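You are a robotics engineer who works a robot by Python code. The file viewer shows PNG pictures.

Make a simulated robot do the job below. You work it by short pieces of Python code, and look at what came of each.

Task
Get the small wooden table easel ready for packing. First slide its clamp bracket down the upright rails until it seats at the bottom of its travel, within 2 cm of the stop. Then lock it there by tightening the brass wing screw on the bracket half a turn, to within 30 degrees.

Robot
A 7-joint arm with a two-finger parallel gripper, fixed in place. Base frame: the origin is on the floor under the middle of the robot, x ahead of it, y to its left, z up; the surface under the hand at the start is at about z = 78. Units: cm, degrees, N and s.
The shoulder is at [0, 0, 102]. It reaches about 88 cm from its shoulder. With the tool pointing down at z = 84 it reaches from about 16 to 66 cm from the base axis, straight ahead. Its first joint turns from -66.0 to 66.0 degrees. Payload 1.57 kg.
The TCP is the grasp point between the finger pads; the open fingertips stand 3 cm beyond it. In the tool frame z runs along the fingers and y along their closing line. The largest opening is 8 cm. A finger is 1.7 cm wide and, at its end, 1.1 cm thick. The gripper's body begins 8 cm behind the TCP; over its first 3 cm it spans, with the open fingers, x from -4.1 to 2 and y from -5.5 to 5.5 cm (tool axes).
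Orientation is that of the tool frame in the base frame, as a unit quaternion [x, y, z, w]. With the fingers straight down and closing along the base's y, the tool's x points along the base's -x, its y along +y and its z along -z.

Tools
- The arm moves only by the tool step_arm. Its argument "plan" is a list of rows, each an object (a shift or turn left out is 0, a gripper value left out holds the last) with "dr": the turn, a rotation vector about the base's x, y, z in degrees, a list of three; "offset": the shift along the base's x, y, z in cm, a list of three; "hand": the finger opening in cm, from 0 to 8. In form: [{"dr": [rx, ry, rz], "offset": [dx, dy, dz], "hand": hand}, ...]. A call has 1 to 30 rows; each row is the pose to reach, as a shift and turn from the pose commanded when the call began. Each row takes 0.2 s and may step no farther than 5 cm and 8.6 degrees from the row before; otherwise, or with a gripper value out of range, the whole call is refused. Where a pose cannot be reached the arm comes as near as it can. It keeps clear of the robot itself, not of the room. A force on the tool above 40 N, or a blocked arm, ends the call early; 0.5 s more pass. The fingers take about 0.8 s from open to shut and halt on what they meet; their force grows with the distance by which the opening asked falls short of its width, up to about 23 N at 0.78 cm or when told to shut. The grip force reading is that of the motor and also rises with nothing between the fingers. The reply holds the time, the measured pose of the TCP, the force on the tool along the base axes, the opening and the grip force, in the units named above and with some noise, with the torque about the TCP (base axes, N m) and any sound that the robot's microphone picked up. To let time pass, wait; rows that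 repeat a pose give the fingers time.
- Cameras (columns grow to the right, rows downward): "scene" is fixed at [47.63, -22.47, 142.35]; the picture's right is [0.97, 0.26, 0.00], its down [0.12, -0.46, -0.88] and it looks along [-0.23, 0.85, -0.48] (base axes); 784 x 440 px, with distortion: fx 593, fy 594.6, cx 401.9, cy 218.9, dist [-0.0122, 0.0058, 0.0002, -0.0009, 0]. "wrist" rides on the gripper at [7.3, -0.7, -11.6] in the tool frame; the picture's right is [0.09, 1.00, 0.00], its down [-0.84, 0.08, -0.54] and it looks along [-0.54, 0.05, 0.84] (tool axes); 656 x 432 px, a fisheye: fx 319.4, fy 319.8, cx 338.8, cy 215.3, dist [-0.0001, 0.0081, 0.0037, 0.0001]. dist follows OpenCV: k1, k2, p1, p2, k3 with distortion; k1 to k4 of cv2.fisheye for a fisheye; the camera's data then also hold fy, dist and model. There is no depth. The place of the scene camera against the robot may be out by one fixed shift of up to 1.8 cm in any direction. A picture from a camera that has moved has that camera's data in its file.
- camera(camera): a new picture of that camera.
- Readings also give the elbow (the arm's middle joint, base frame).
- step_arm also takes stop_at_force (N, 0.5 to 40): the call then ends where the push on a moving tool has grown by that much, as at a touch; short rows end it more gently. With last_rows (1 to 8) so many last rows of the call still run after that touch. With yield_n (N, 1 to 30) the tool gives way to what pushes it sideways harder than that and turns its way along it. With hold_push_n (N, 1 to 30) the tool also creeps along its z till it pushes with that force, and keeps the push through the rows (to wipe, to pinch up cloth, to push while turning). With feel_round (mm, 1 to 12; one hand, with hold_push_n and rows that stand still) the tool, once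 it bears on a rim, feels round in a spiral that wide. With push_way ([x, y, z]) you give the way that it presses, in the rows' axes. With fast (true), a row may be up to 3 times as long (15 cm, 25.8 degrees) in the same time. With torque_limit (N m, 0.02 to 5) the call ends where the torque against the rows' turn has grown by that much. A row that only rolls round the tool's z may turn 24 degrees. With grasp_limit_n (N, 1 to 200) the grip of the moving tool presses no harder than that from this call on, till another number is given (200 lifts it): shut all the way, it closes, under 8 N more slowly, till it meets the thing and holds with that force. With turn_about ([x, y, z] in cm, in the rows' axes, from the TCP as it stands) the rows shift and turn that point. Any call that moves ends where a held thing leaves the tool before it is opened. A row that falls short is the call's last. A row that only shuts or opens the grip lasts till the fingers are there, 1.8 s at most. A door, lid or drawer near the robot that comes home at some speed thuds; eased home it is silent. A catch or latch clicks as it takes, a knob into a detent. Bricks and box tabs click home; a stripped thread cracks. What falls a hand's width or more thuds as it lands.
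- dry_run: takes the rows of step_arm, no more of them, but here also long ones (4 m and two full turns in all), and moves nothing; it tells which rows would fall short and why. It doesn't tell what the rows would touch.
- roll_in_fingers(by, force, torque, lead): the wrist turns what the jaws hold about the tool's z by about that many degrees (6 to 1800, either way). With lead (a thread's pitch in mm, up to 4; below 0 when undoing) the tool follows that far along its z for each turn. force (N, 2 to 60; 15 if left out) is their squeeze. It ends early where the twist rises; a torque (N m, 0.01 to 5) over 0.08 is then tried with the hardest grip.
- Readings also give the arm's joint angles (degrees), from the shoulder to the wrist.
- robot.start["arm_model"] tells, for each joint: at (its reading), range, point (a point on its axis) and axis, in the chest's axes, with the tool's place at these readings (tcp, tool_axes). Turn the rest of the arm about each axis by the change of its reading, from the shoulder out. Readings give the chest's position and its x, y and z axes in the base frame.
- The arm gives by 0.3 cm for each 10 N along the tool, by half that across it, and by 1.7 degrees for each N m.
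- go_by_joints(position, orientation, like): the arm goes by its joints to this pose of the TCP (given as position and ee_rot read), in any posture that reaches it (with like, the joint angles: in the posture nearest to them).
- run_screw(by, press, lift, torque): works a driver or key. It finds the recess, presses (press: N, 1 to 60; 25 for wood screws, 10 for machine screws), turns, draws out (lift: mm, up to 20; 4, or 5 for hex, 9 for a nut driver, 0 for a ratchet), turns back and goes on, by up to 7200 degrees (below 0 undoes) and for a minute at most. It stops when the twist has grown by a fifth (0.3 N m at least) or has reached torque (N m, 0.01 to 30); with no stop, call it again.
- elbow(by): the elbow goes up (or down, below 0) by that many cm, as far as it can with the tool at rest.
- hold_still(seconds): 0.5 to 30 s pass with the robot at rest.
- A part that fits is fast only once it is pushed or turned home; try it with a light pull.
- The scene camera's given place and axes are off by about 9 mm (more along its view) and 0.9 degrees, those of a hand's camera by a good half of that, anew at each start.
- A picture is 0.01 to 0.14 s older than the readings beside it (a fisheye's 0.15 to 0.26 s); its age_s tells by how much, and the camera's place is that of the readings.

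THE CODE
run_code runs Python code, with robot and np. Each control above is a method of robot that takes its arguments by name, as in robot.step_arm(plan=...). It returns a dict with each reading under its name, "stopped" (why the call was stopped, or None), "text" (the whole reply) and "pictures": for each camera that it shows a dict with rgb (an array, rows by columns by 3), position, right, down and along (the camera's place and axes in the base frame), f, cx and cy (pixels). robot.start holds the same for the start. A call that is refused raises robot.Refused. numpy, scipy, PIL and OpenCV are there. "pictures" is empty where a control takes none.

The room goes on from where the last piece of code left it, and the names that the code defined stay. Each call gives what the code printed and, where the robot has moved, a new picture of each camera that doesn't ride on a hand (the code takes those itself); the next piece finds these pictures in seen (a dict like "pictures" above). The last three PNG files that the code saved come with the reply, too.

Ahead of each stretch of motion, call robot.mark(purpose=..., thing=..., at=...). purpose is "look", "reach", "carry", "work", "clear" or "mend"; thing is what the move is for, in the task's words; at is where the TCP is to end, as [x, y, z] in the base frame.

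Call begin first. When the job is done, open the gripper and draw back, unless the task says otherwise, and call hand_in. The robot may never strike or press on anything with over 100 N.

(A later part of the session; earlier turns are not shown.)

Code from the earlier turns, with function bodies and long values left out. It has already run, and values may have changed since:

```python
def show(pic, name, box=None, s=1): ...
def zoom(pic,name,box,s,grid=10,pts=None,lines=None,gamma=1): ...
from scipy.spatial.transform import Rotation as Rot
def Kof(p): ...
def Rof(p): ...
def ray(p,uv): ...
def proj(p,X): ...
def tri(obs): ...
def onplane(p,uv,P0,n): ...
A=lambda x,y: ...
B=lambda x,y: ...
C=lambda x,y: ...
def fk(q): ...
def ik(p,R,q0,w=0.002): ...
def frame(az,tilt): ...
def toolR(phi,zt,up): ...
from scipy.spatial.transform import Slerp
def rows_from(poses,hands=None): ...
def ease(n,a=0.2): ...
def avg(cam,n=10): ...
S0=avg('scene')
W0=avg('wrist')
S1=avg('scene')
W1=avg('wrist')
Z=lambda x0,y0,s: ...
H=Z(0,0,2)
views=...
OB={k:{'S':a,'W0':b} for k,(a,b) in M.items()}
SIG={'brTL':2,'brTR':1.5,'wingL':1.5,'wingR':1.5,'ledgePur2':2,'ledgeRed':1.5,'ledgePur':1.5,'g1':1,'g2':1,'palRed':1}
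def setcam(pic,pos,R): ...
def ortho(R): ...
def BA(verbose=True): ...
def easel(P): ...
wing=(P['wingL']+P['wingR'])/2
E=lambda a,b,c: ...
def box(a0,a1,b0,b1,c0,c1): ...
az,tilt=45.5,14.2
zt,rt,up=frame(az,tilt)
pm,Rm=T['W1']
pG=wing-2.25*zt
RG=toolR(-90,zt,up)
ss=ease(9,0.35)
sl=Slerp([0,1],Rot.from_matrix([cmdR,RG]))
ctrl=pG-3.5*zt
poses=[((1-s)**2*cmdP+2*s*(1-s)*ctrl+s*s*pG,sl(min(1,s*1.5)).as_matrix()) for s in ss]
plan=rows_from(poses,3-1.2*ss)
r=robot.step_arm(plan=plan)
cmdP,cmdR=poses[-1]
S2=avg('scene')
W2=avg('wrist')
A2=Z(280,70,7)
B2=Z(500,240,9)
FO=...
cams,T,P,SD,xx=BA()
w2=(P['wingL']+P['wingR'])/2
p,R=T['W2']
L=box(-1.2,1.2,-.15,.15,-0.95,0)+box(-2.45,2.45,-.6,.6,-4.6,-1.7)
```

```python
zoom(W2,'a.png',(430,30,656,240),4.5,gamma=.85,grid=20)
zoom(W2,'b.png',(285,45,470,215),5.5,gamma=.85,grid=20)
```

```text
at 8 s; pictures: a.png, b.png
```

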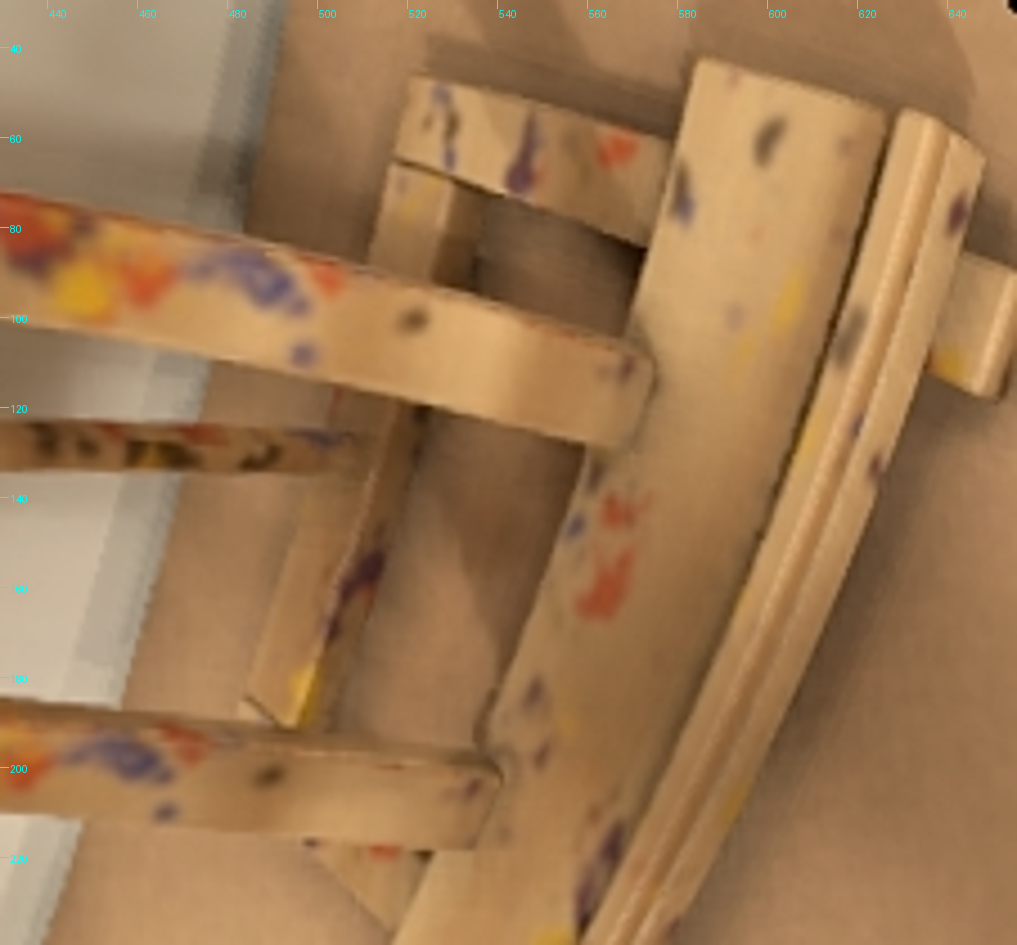

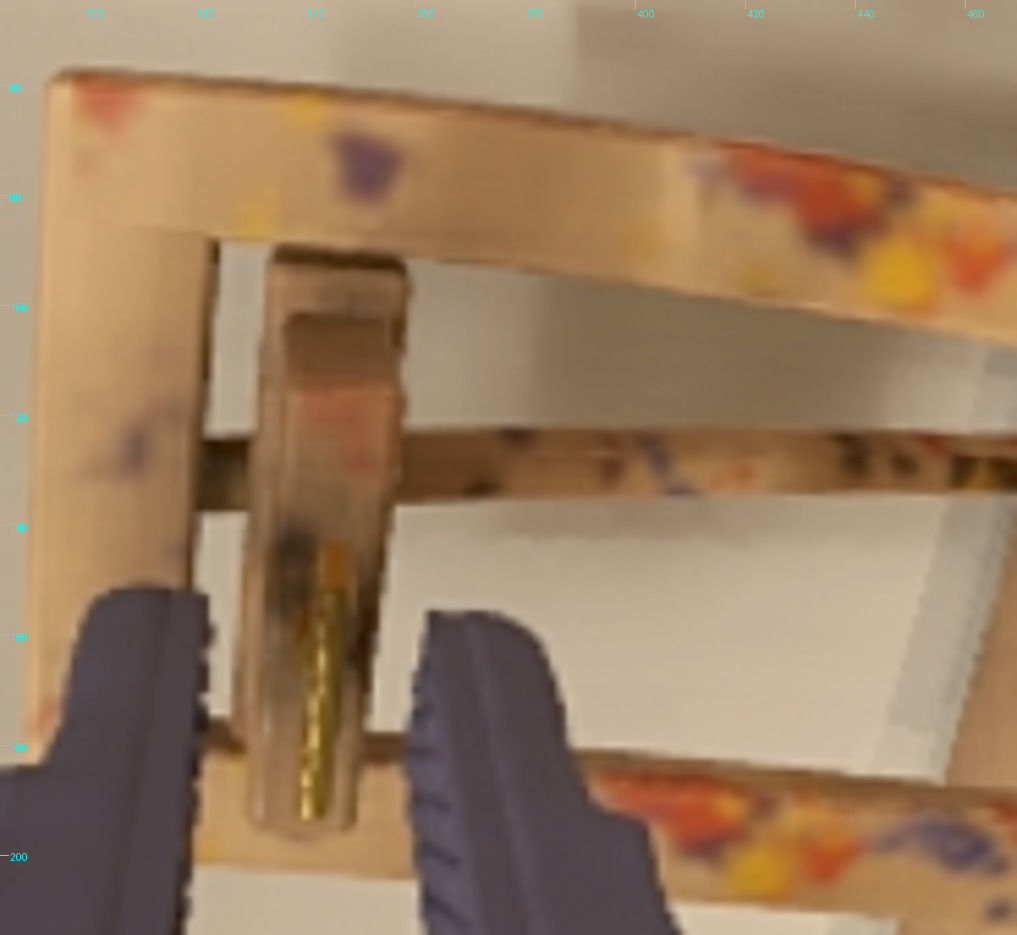

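```python
A3=Z(430,30,4.5);B3=Z(285,45,5.5)
for k,uv in {'heartR':B3(366,167),'redTR':B3(104,102),'spotR':A3(413,319),'spotL':A3(269,775),'dotR':A3(304,354),'dotL':A3(166,812),'botR':A3(624,369),'botL':A3(472,789),'ledgeDark':A3(769,140),'baseRed':A3(616,150),'yelR':A3(84,290),'lipdot':A3(877,467),'ledgeRed':A3(601,597),'blueR':A3(262,280),'blueL':A3(126,755),'brTR':B3(299,385)}.items(): OB[k]['W2']=uv
cams,T,P,SD,xx=BA()
easel(P)
w2=(P['wingL']+P['wingR'])/2; p,R=T['W2']; print(w2,'wing in tool',R.T@(w2-p), p-cmdP)
for k in P: print(k, np.array([rt,up,-zt])@(P[k]-w2), round(P[k][2],2))
plan=rows_from([(cmdP-up*d,cmdR) for d in (4,8,12)]+[(cmdP-up*12,toolR(-90+a,zt,up)) for a in (45,90,135,179)])
print(robot.dry_run(plan=plan)['text'])
```

```text
brTR W1 [1.06 0.37]
wingL W0 [-0.15 -1.16]
blueL W0 [0.08 0.94]
yelR W1 [-0.22 -0.95]
finger W0 W0 1 -1 [0.31 0.01]
finger W0 W0 1 1 [ 0.12 -0.28]
finger W1 W1 1 -1 [-0.3  -0.14]
finger W1 W1 1 1 [0.22 0.04]
finger S W1 -1 1 [ 0.26 -0.09]
finger S W1 1 1 [ 0.28 -0.29]
finger S W1 1 -1 [-0.19  0.05]
finger S W0 1 1 [-0.19 -0.47]
finger S W0 -1 1 [-0.06  0.29]
finger W2 W2 1 -1 [ 0.41 -0.24]
finger W2 W2 1 1 [-0.72  0.33]
finger S W2 -1 1 [ 0.06 -0.38]
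finger S W2 1 1 [-0.46  1.05]
finger S W2 1 -1 [-0.32 -0.71]
cost 30.158461319274423 
 [[-0.75 -0.4   0.32]
 [-0.91 -0.32 -0.78]
 [-0.28 -0.09 -0.4 ]
 [ 0.09 -0.49 -0.01]
 [-0.02  0.1  -0.01]
 [ 0.03  0.    0.01]
 [-0.02 -0.08  0.09]
 [ 0.02  0.   -0.06]
 [ 0.04 -0.02 -0.06]
 [-0.04 -0.    0.04]
 [ 0.02  0.1   0.02]]
lat [ 5.68 -5.61 -0.02] 45.34136793322049
n [ 0.68  0.69 -0.24] az 45.306007089975274 tilt 14.15938676729231
[48.28 41.24 98.42] wing in tool [0.07 0.11 2.3 ] [0.02 0.03 0.09]
heartL [-3.85 -0.18 -4.84] 97.06
heartR [ 4.19 -0.15 -4.76] 97.11
redTR [ 4.68  2.67 -4.8 ] 99.84
redTL [-3.39  2.65 -4.8 ] 99.81
brTL [-2.42  0.4  -1.86] 98.36
brTR [ 2.45  0.47 -1.92] 98.41
wingL [-1.13 -0.01  0.  ] 98.41
wingR [ 1.13  0.01 -0.  ] 98.43
brdot [ 0.91  0.29 -1.66] 98.3
ledgeDark [  8.97 -16.93  -4.05] 81.02
ledgePur [  7.62 -16.52  -5.32] 81.1
baseRed [  8.1  -17.28  -8.25] 79.64
spotR [  4.46 -11.53  -4.77] 86.08
spotL [ -3.55 -11.55  -4.84] 86.04
ledgeRed [  0.81 -16.78  -4.46] 81.06
ledgePur2 [ -3.23 -17.32  -2.33] 81.06
blueR [ 4.52 -8.83 -4.75] 88.69
blueL [-3.51 -8.84 -4.91] 88.64
yelR [ 3.84 -6.18 -4.67] 91.28
dotR [ 3.56 -9.82 -4.77] 87.73
dotL [-4.37 -9.78 -4.74] 87.77
botR [  4.6  -16.    -4.92] 81.71
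botL [ -3.29 -15.83  -4.72] 81.92
ledgeBlue [ -8.77 -16.81  -3.18] 81.34
ledgeRedL [ -9.03 -18.1   -1.02] 80.62
lipdot [  4.9  -18.37  -1.08] 80.34
palRed [ -9.92 -23.4   13.03] 78.93
palDot [ -5.4  -24.    15.41] 78.93
palDot2 [-13.03 -25.64  21.1 ] 78.74
eye [-18.48 -25.08  24.32] 80.08
canv [-14.97 -24.73  21.7 ] 79.77
g1 [-38.64 -20.41   3.84] 79.58
g2 [-38.87 -15.32 -17.22] 79.34
pink [-46.64 -13.75  -3.3 ] 84.28
every row is in reach
at 8 s; pictures: scene
```

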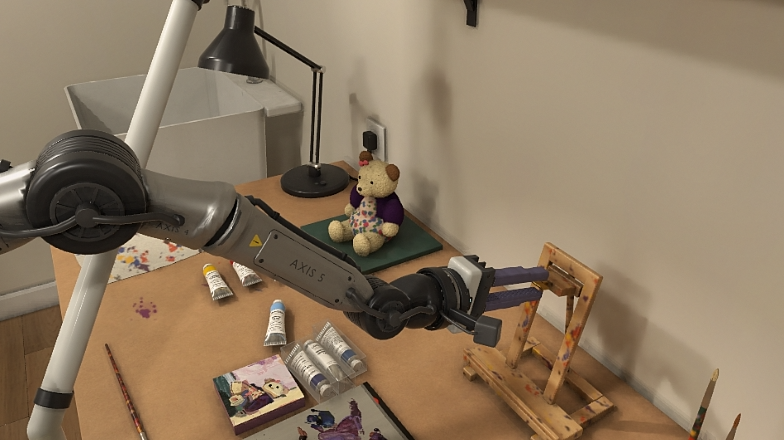

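```python
az,tilt=45.35,14.2
zt,rt,up=frame(az,tilt); wing=w2
cmdP=cmdP+(p-cmdP)*0.7
pG=wing-2.22*zt; RG=toolR(-90,zt,up)
plan=rows_from([(pG,RG)]*4,[1.0,0,0,0])
robot.mark(purpose='reach',thing='brass wing screw on the clamp bracket',at=[float(v) for v in pG])
r=robot.step_arm(plan=plan); print(r['text'],r['stopped'])
cmdP,cmdR=pG,RG
EF=np.array([rt,up,-zt])
def rep(r):
    R=Rot.from_quat(r['ee_rot']).as_matrix()
    x=R[:,0]; phi=np.degrees(np.arctan2(np.dot(x,-rt),np.dot(x,-up)))
    print('pos(rt,up,n)',EF@(np.array(r['position'])-wing),'F',EF@np.array(r['force']),'M',(EF@np.array(r['moment'])).round(3).tolist(),'phi',round(phi,1),'axis',EF@R[:,2],'w',r['width'],r['gripper_force'])
rep(r)
S3=avg('scene',5); W3=avg('wrist',5)
zoom(W3,'a.png',(280,70,410,220),6,gamma=.8)
zoom(S3,'b.png',(500,240,610,320),9,gamma=.7)
```

```text
t: 8.9
position: [46.67, 39.66, 98.92]
ee_rot: [0.73, -0.302, 0.233, -0.567]
force: [-0.6, -0.5, 1.1]
mean force: [-0.12, -0.44, 0.22]
moment: [-0.01, 0.01, -0.01]
width: 0.22
gripper_force: 22.9
joint angles: [-37.7, -4.5, 79.3, 59.2, -14.9, -30.3, -78.8]
elbow: [13.5, 10.38, 122.72]
joints allow a turn about the tool's z of: [250.0, -100.0]
chest position: [-0.05, -0.09, 101.98]
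chest axes: [[1.0, 0.0, 0.0], [0.0, 1.0, 0.0], [0.0, 0.0, 1.0]] None
pos(rt,up,n) [-0.03 -0.07  2.31] F [-0.08  0.88  1.02] M [-0.014, -0.01, -0.003] phi -89.8 axis [ 0. -0. -1.] w 0.22 22.9
at 9 s; pictures: scene, a.png, b.png
```

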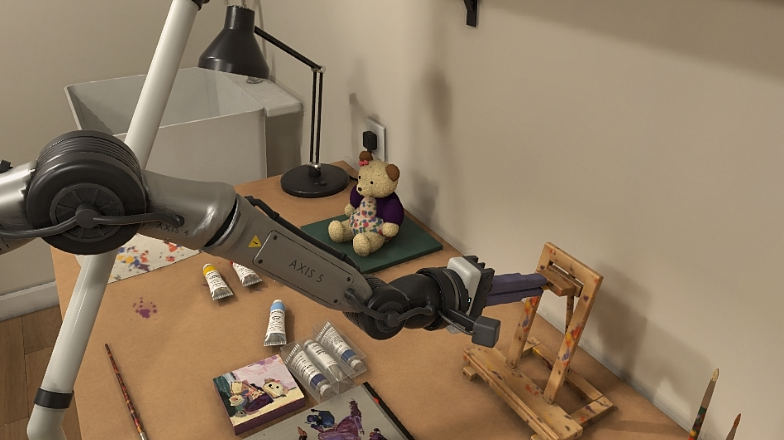

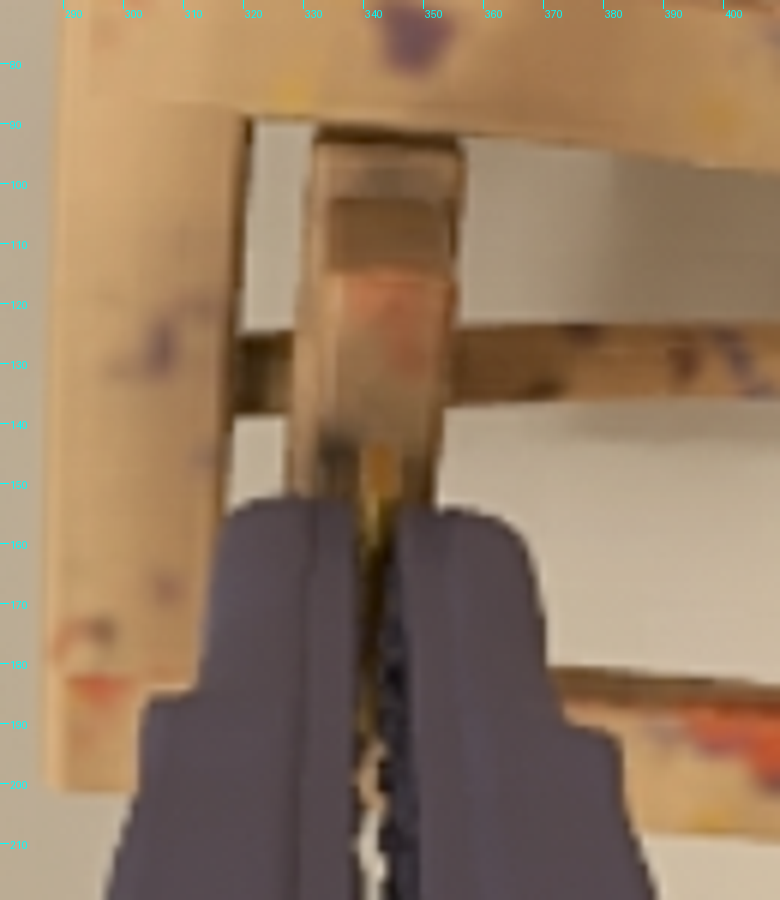

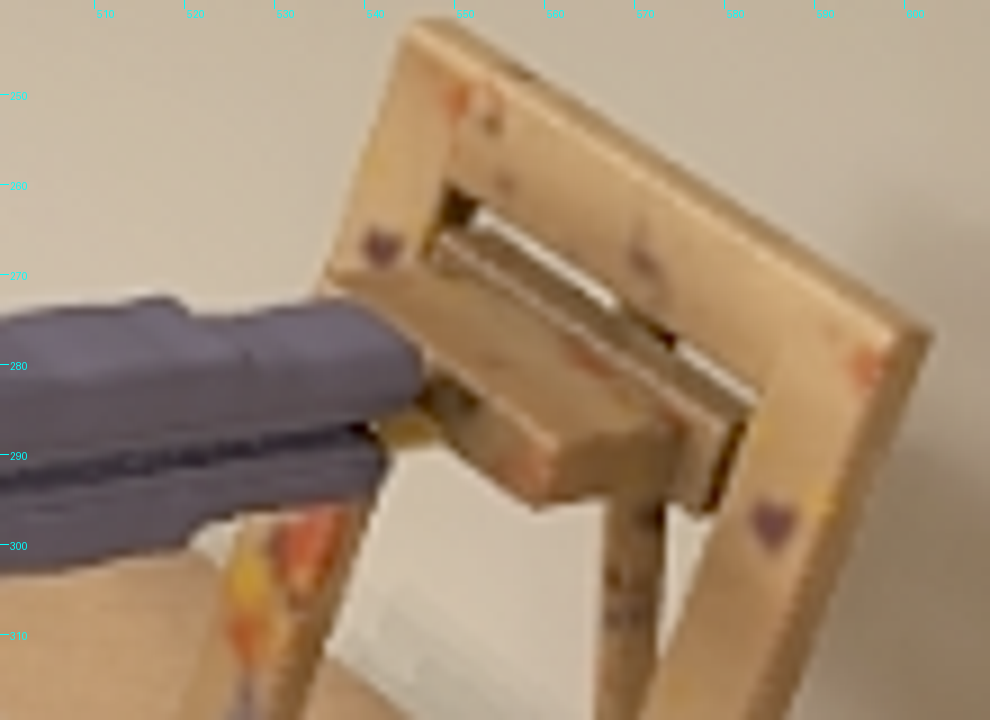

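```python
ds=np.cumsum([0.2,0.35]+[0.45]*10+[0.35]*7)
print(ds[-1])
plan=rows_from([(pG-up*d,RG) for d in ds])
robot.mark(purpose='work',thing='clamp bracket',at=[float(v) for v in pG-up*ds[-1]])
r=robot.step_arm(plan=plan,stop_at_force=8); print(r['text'],r['stopped'])
rep(r)
S4=avg('scene',5); W4=avg('wrist',5)
show(W4,'a.png',None,2)
zoom(S4,'b.png',(420,220,640,440),4.5,gamma=.8,grid=20,pts=proj(cams['S'],np.array([P[k] for k in ['heartL','heartR','redTR','ledgeDark','baseRed','spotR']])))
```

```text
7.499999999999998
t: 13.2
position: [45.45, 38.48, 91.69]
ee_rot: [0.73, -0.3, 0.231, -0.568]
force: [0.2, 1.4, 0.9]
moment: [0.06, -0.01, 0.1]
width: 0.22
gripper_force: 23.3
joint angles: [-37.3, 0.7, 85.4, 58.0, -12.4, -40.2, -82.3]
elbow: [15.2, 11.41, 118.88]
joints allow a turn about the tool's z of: [250.0, -90.0]
chest position: [-0.05, -0.09, 101.98]
chest axes: [[1.0, 0.0, 0.0], [0.0, 1.0, 0.0], [0.0, 0.0, 1.0]] None
pos(rt,up,n) [-0.07 -7.5   2.18] F [-0.84  1.15 -0.88] M [0.05, 0.106, -0.009] phi -89.8 axis [-0. -0. -1.] w 0.22 23.3
at 13 s; pictures: scene, a.png, b.png
```

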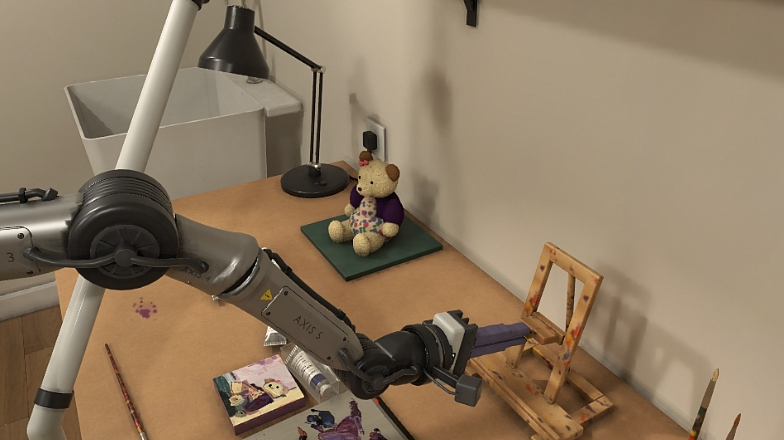

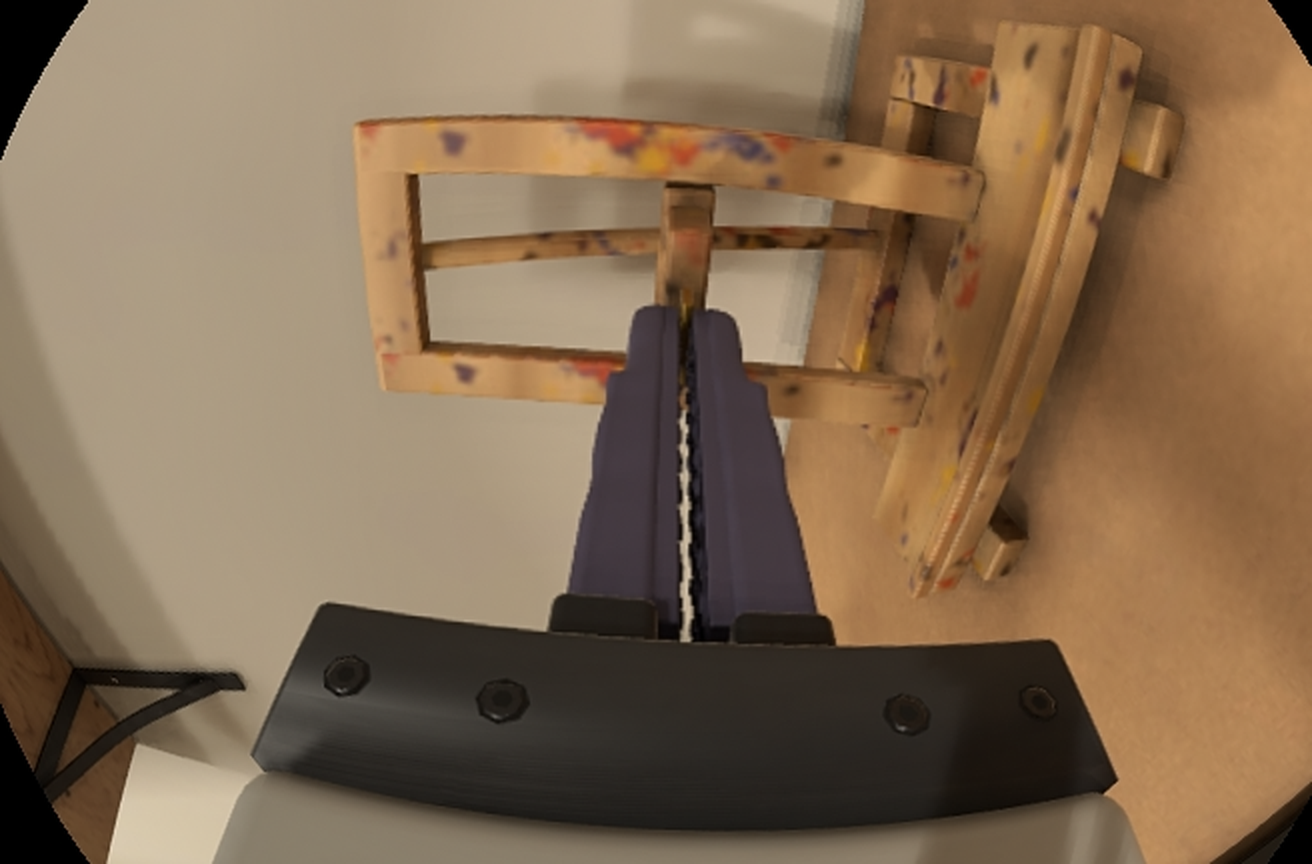

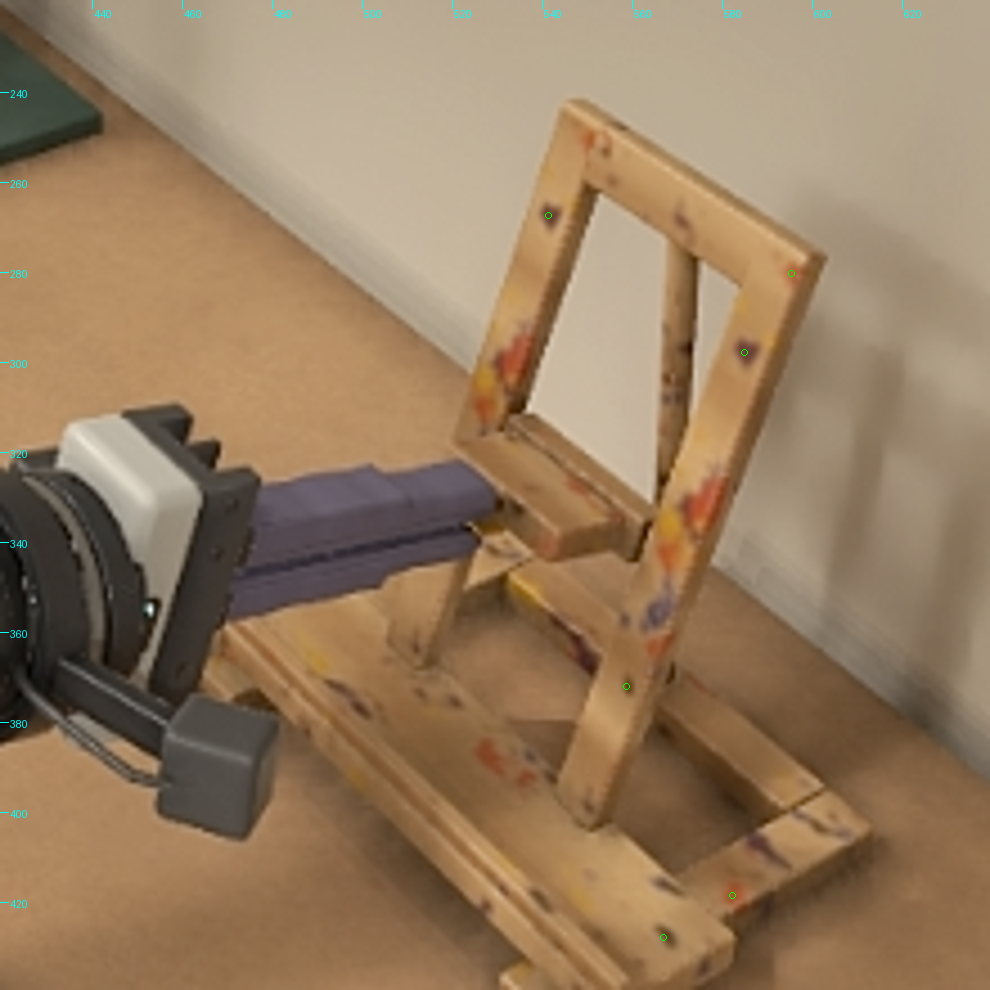

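```python
cmdP=pG-up*7.5
ds=np.cumsum([0.22]*30)
plan=rows_from([(cmdP-up*d,RG) for d in ds])
robot.mark(purpose='work',thing='clamp bracket',at=[float(v) for v in cmdP-up*ds[-1]])
r=robot.step_arm(plan=plan,stop_at_force=4.5); print(r['text'],r['stopped'])
rep(r)
S5=avg('scene',5); W5=avg('wrist',5)
show(W5,'a.png',None,2)
zoom(S5,'b.png',(420,220,640,440),4.5,gamma=.8,grid=20,pts=proj(cams['S'],np.array([P[k] for k in ['heartL','heartR','redTR','ledgeDark','baseRed','spotR']])))
```

```text
t: 15.7
position: [45.29, 38.17, 90.05]
ee_rot: [0.729, -0.3, 0.233, -0.57]
force: [0.3, -0.2, 0.5]
moment: [0.04, -0.05, 0.01]
width: 0.22
gripper_force: 23.1
joint angles: [-37.2, 3.4, 84.3, 59.4, -11.6, -43.6, -83.3]
elbow: [15.72, 12.02, 118.16]
joints allow a turn about the tool's z of: [250.0, -90.0]
chest position: [-0.05, -0.09, 101.98]
chest axes: [[1.0, 0.0, 0.0], [0.0, 1.0, 0.0], [0.0, 0.0, 1.0]]
stopped in row 10: the force on the tool changed by as much as was asked; the commanded pose now lies on the row's line, as far along as the tool got stopped in row 10: the force on the tool changed by as much as was asked; the commanded pose now lies on the row's line, as far along as the tool got
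pos(rt,up,n) [ 0.03 -9.17  2.1 ] F [0.35 0.5  0.06] M [0.064, 0.008, 0.01] phi -89.9 axis [-0.  0. -1.] w 0.22 23.1
at 16 s; pictures: scene, a.png, b.png
```

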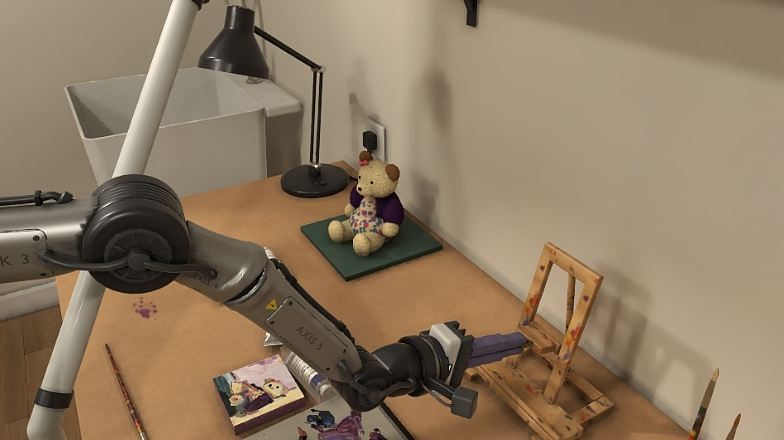

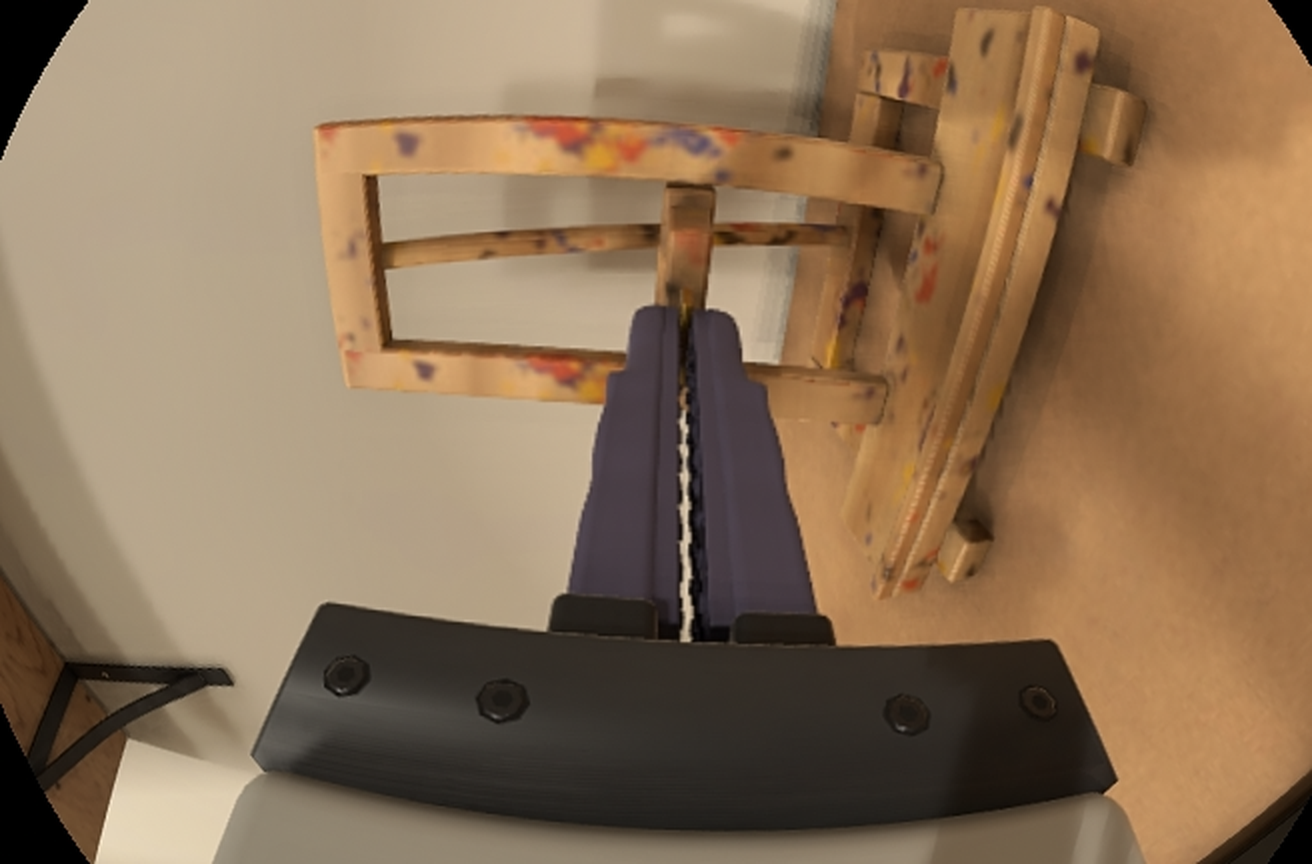

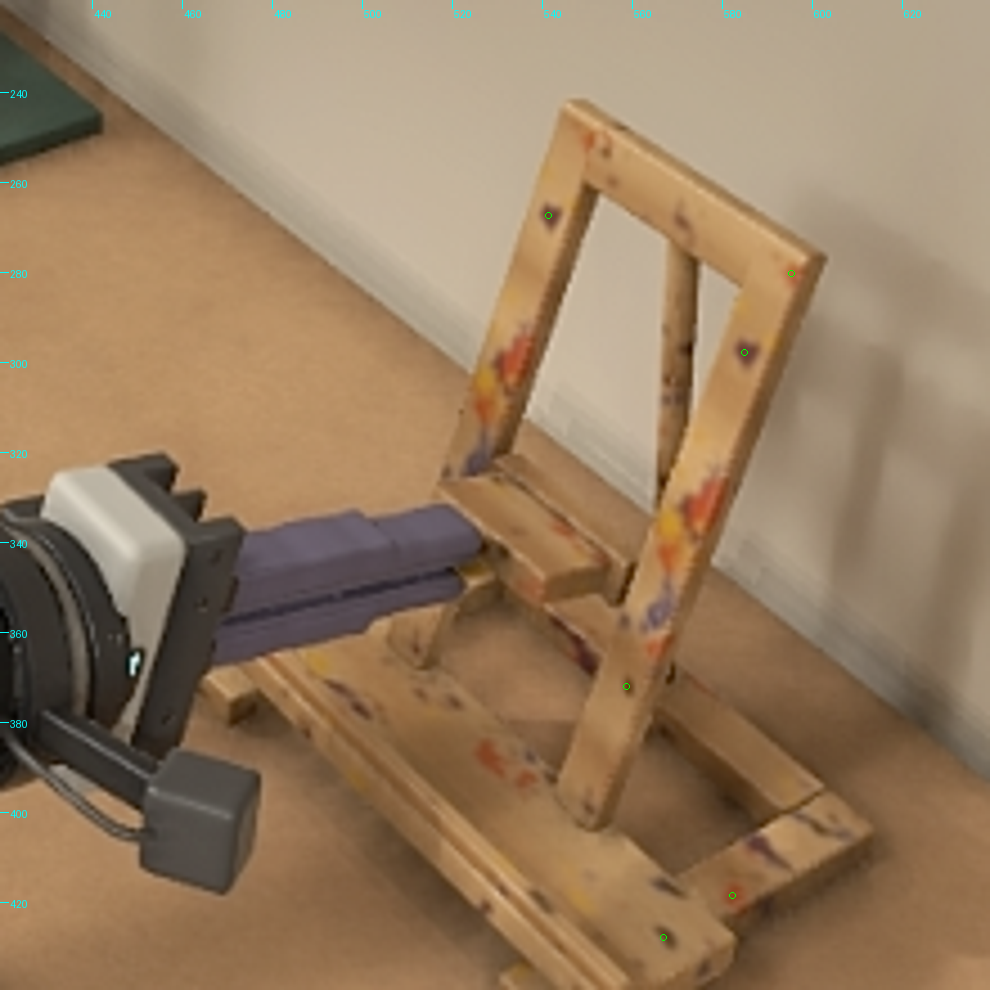

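```python
cmdP=pG-up*9.17
ds=np.cumsum([0.1]*15)
plan=rows_from([(cmdP-up*d,RG) for d in ds])
robot.mark(purpose='work',thing='clamp bracket',at=[float(v) for v in cmdP-up*0.2])
r=robot.step_arm(plan=plan,stop_at_force=10); print(r['text'])
rep(r)
S6=avg('scene',5); W6=avg('wrist',5)
show(W6,'a.png',None,2)
zoom(S6,'b.png',(420,220,640,440),4.5,gamma=.8,grid=20,pts=proj(cams['S'],np.array([P[k] for k in ['heartL','heartR','redTR','ledgeDark','baseRed','spotR']])))
```

```text
t: 18.0
position: [45.29, 38.15, 90.05]
ee_rot: [0.729, -0.299, 0.234, -0.57]
force: [0.0, 0.1, 1.1]
moment: [0.04, 0.03, 0.08]
width: 0.22
gripper_force: 22.6
joint angles: [-37.2, 3.4, 84.3, 59.5, -11.6, -43.8, -83.6]
elbow: [15.72, 12.02, 118.16]
joints allow a turn about the tool's z of: [250.0, -90.0]
chest position: [-0.05, -0.09, 101.98]
chest axes: [[1.0, 0.0, 0.0], [0.0, 1.0, 0.0], [0.0, 0.0, 1.0]]
stopped in row 9: the force on the tool changed by as much as was asked; the commanded pose now lies on the row's line, as far along as the tool got
pos(rt,up,n) [ 0.04 -9.17  2.12] F [-0.07  1.08  0.2 ] M [0.007, 0.09, -0.028] phi -90.0 axis [-0.  0. -1.] w 0.22 22.6
at 18 s; pictures: scene, a.png, b.png
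```

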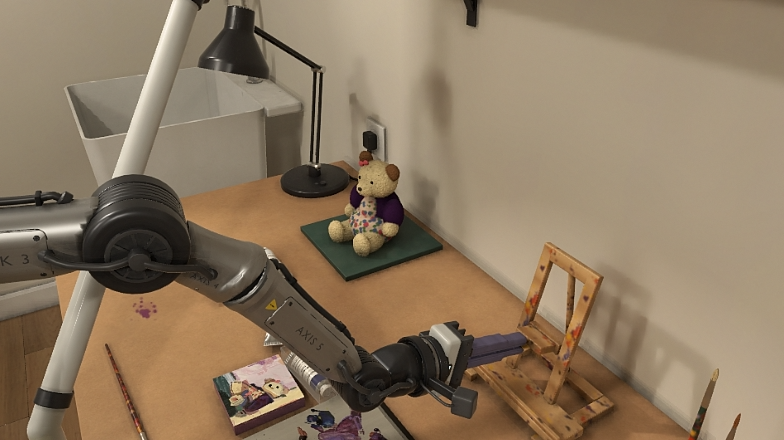

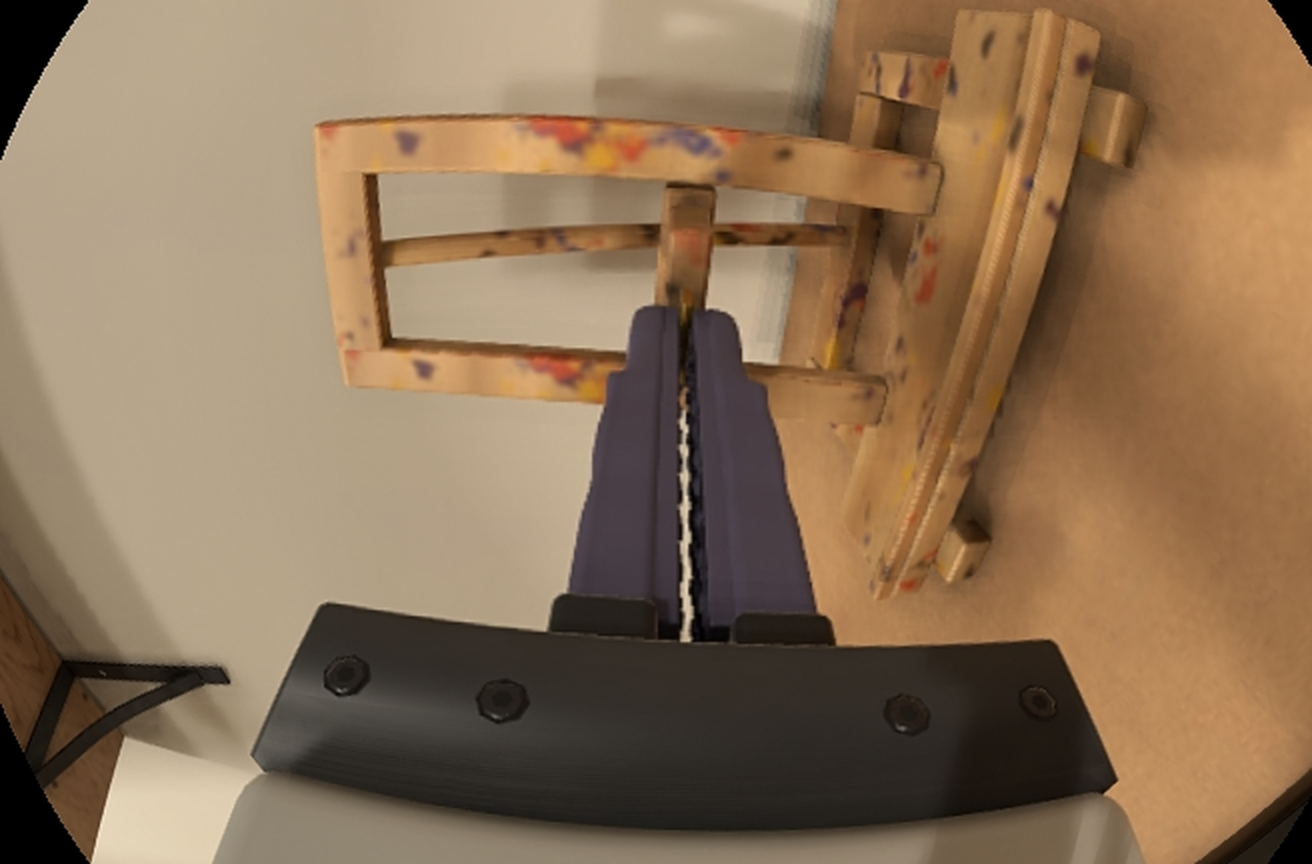

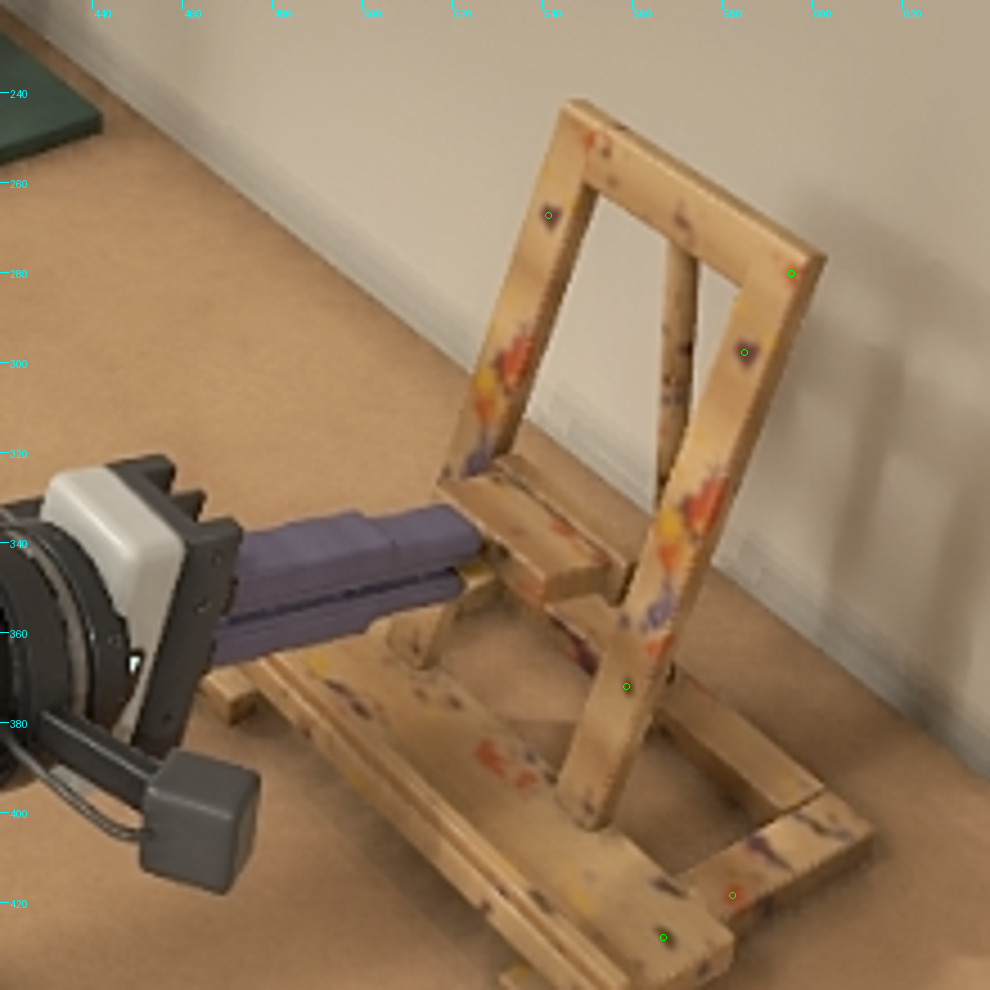

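```python
ss=ease(28,0.15); angs=180*ss
print(np.diff(np.r_[0,angs]).max())
e=0.04*rt
plan=[{'dr':[float(v) for v in zt*a],'offset':[float(v) for v in e-Rot.from_rotvec(zt*np.radians(a)).apply(e)]} for a in angs]
d=robot.dry_run(plan=plan)['text']; print(d)
if 'every row is in reach' in d:
    robot.mark(purpose='work',thing='brass wing screw',at=[float(v) for v in cmdP])
    r=robot.step_arm(plan=plan,torque_limit=0.22); print(r['text'])
    rep(r)
    S7=avg('scene',5); W7=avg('wrist',5)
    show(W7,'a.png',None,2)
    zoom(S7,'b.png',(420,220,640,440),4.5,gamma=.8,grid=20,pts=proj(cams['S'],np.array([P[k] for k in ['heartL','heartR','redTR','ledgeDark','baseRed','spotR']])))
```

```text
7.563025210084049
every row is in reach
t: 23.8
position: [45.33, 38.1, 90.18]
ee_rot: [0.3, 0.728, 0.57, 0.235]
force: [0.2, -0.2, 1.5]
moment: [0.0, 0.01, 0.11]
width: 0.22
gripper_force: 23.4
joint angles: [-37.1, 9.3, 73.4, 69.3, -10.7, -48.4, 95.1]
elbow: [17.37, 13.22, 119.68]
joints allow a turn about the tool's z of: [70.0, -270.0]
chest position: [-0.05, -0.09, 101.98]
chest axes: [[1.0, 0.0, 0.0], [0.0, 1.0, 0.0], [0.0, 0.0, 1.0]]
pos(rt,up,n) [ 0.11 -9.05  2.16] F [0.28 1.45 0.37] M [-0.007, 0.108, 0.02] phi 90.0 axis [ 0.    0.01 -1.  ] w 0.22 23.4
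at 24 s; pictures: scene, a.png, b.png
```

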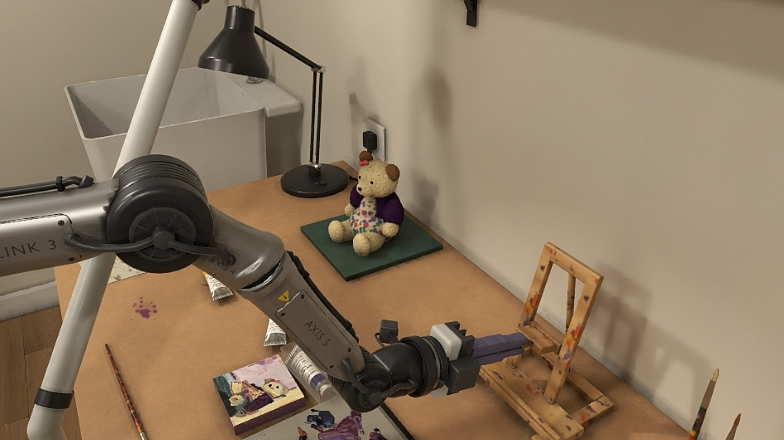

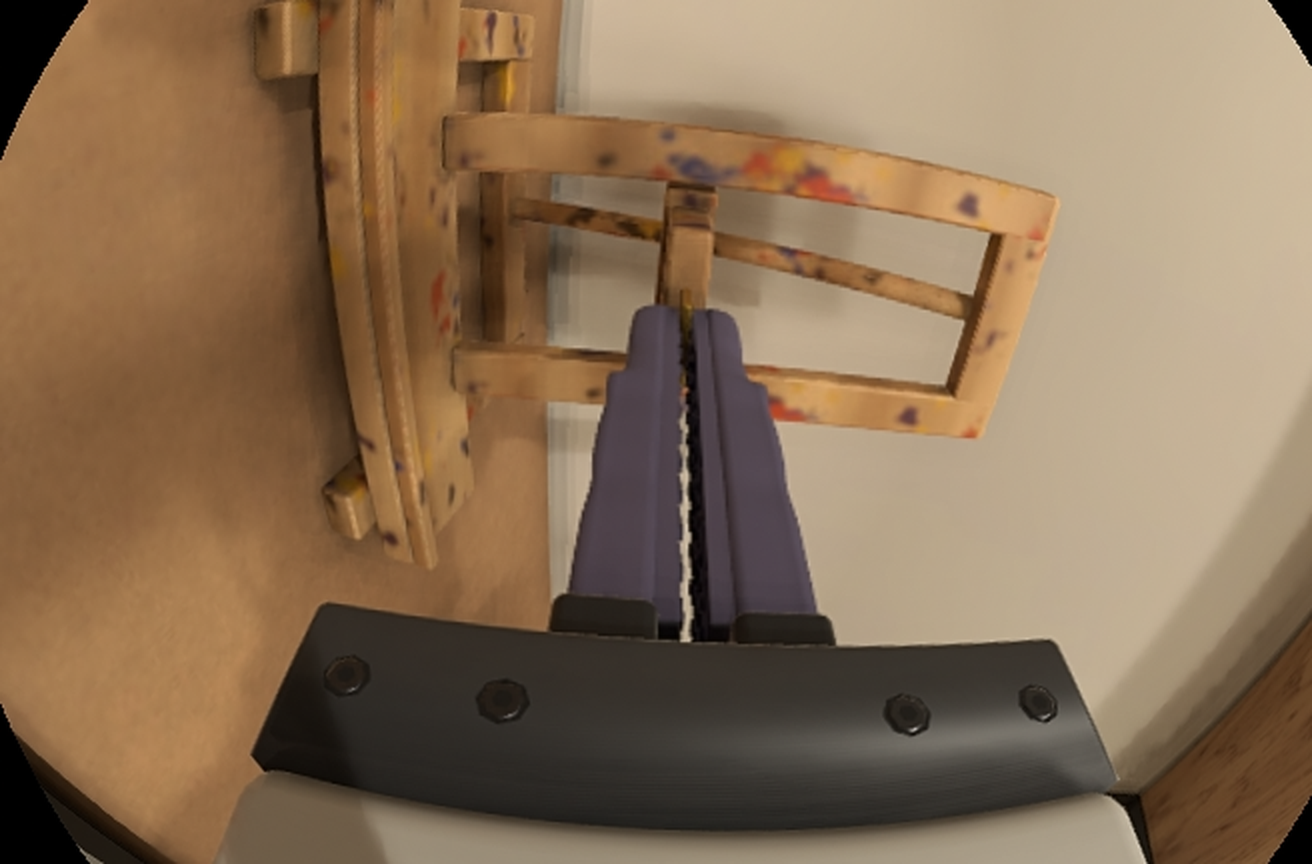

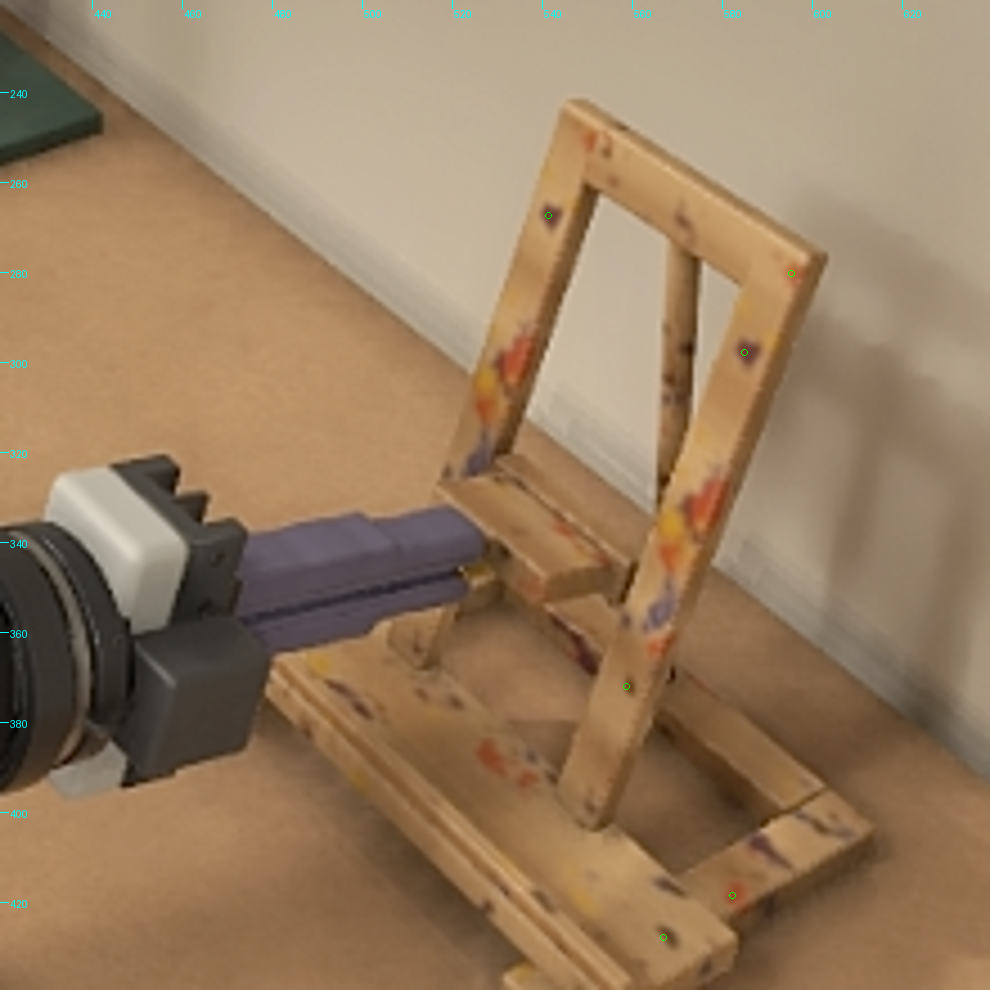

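```python
ss=ease(10,0.3)
plan=[{'hand':2.5}]+[{'offset':[float(v) for v in -zt*10*s+np.array([0,0,3.0])*s**2],'hand':float(2.5+5.5*s)} for s in ss]
plan[-1]['hand']=8.0
for row in plan: row['hand']=min(8.0,row['hand'])
d=robot.dry_run(plan=plan)['text']; print(d)
if 'every row is in reach' in d:
    robot.mark(purpose='clear',thing='brass wing screw',at=[float(v) for v in np.array(r['position'])+plan[-1]['offset']])
    r=robot.step_arm(plan=plan); print(r['text'])
    rep(r)
    S8=avg('scene',8); W8=avg('wrist',8)
    show(W8,'a.png',None,2)
    L=box(-1.2,1.2,-9.17-.15,-9.17+.15,-0.95,0)
    zoom(S8,'b.png',(490,290,590,380),10,gamma=.8,grid=20,lines=[proj(cams['S'],np.array(l)) for l in L])
    diff=np.abs(S8['rgb'].astype(int)-S0['rgb'].astype(int)).max(2)
    show(np.clip(diff*4,0,255).astype(np.uint8),'c.png',None,1.5)
```

```text
every row is in reach
t: 26.5
position: [38.51, 31.11, 95.57]
ee_rot: [0.301, 0.728, 0.569, 0.235]
force: [0.1, -0.5, 0.3]
moment: [-0.03, 0.03, 0.0]
width: 7.91
gripper_force: 0.0
joint angles: [-34.1, -15.2, 78.2, 90.8, -14.1, -50.4, 96.4]
elbow: [10.95, 7.29, 125.77]
joints allow a turn about the tool's z of: [70.0, -270.0]
chest position: [-0.05, -0.09, 101.98]
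chest axes: [[1.0, 0.0, 0.0], [0.0, 1.0, 0.0], [0.0, 0.0, 1.0]]
pos(rt,up,n) [ 0.17 -6.22 12.95] F [0.42 0.22 0.35] M [-0.042, 0.0, -0.0] phi 90.1 axis [ 0.  0. -1.] w 7.91 0.0
at 27 s; pictures: scene, a.png, b.png, c.png
```

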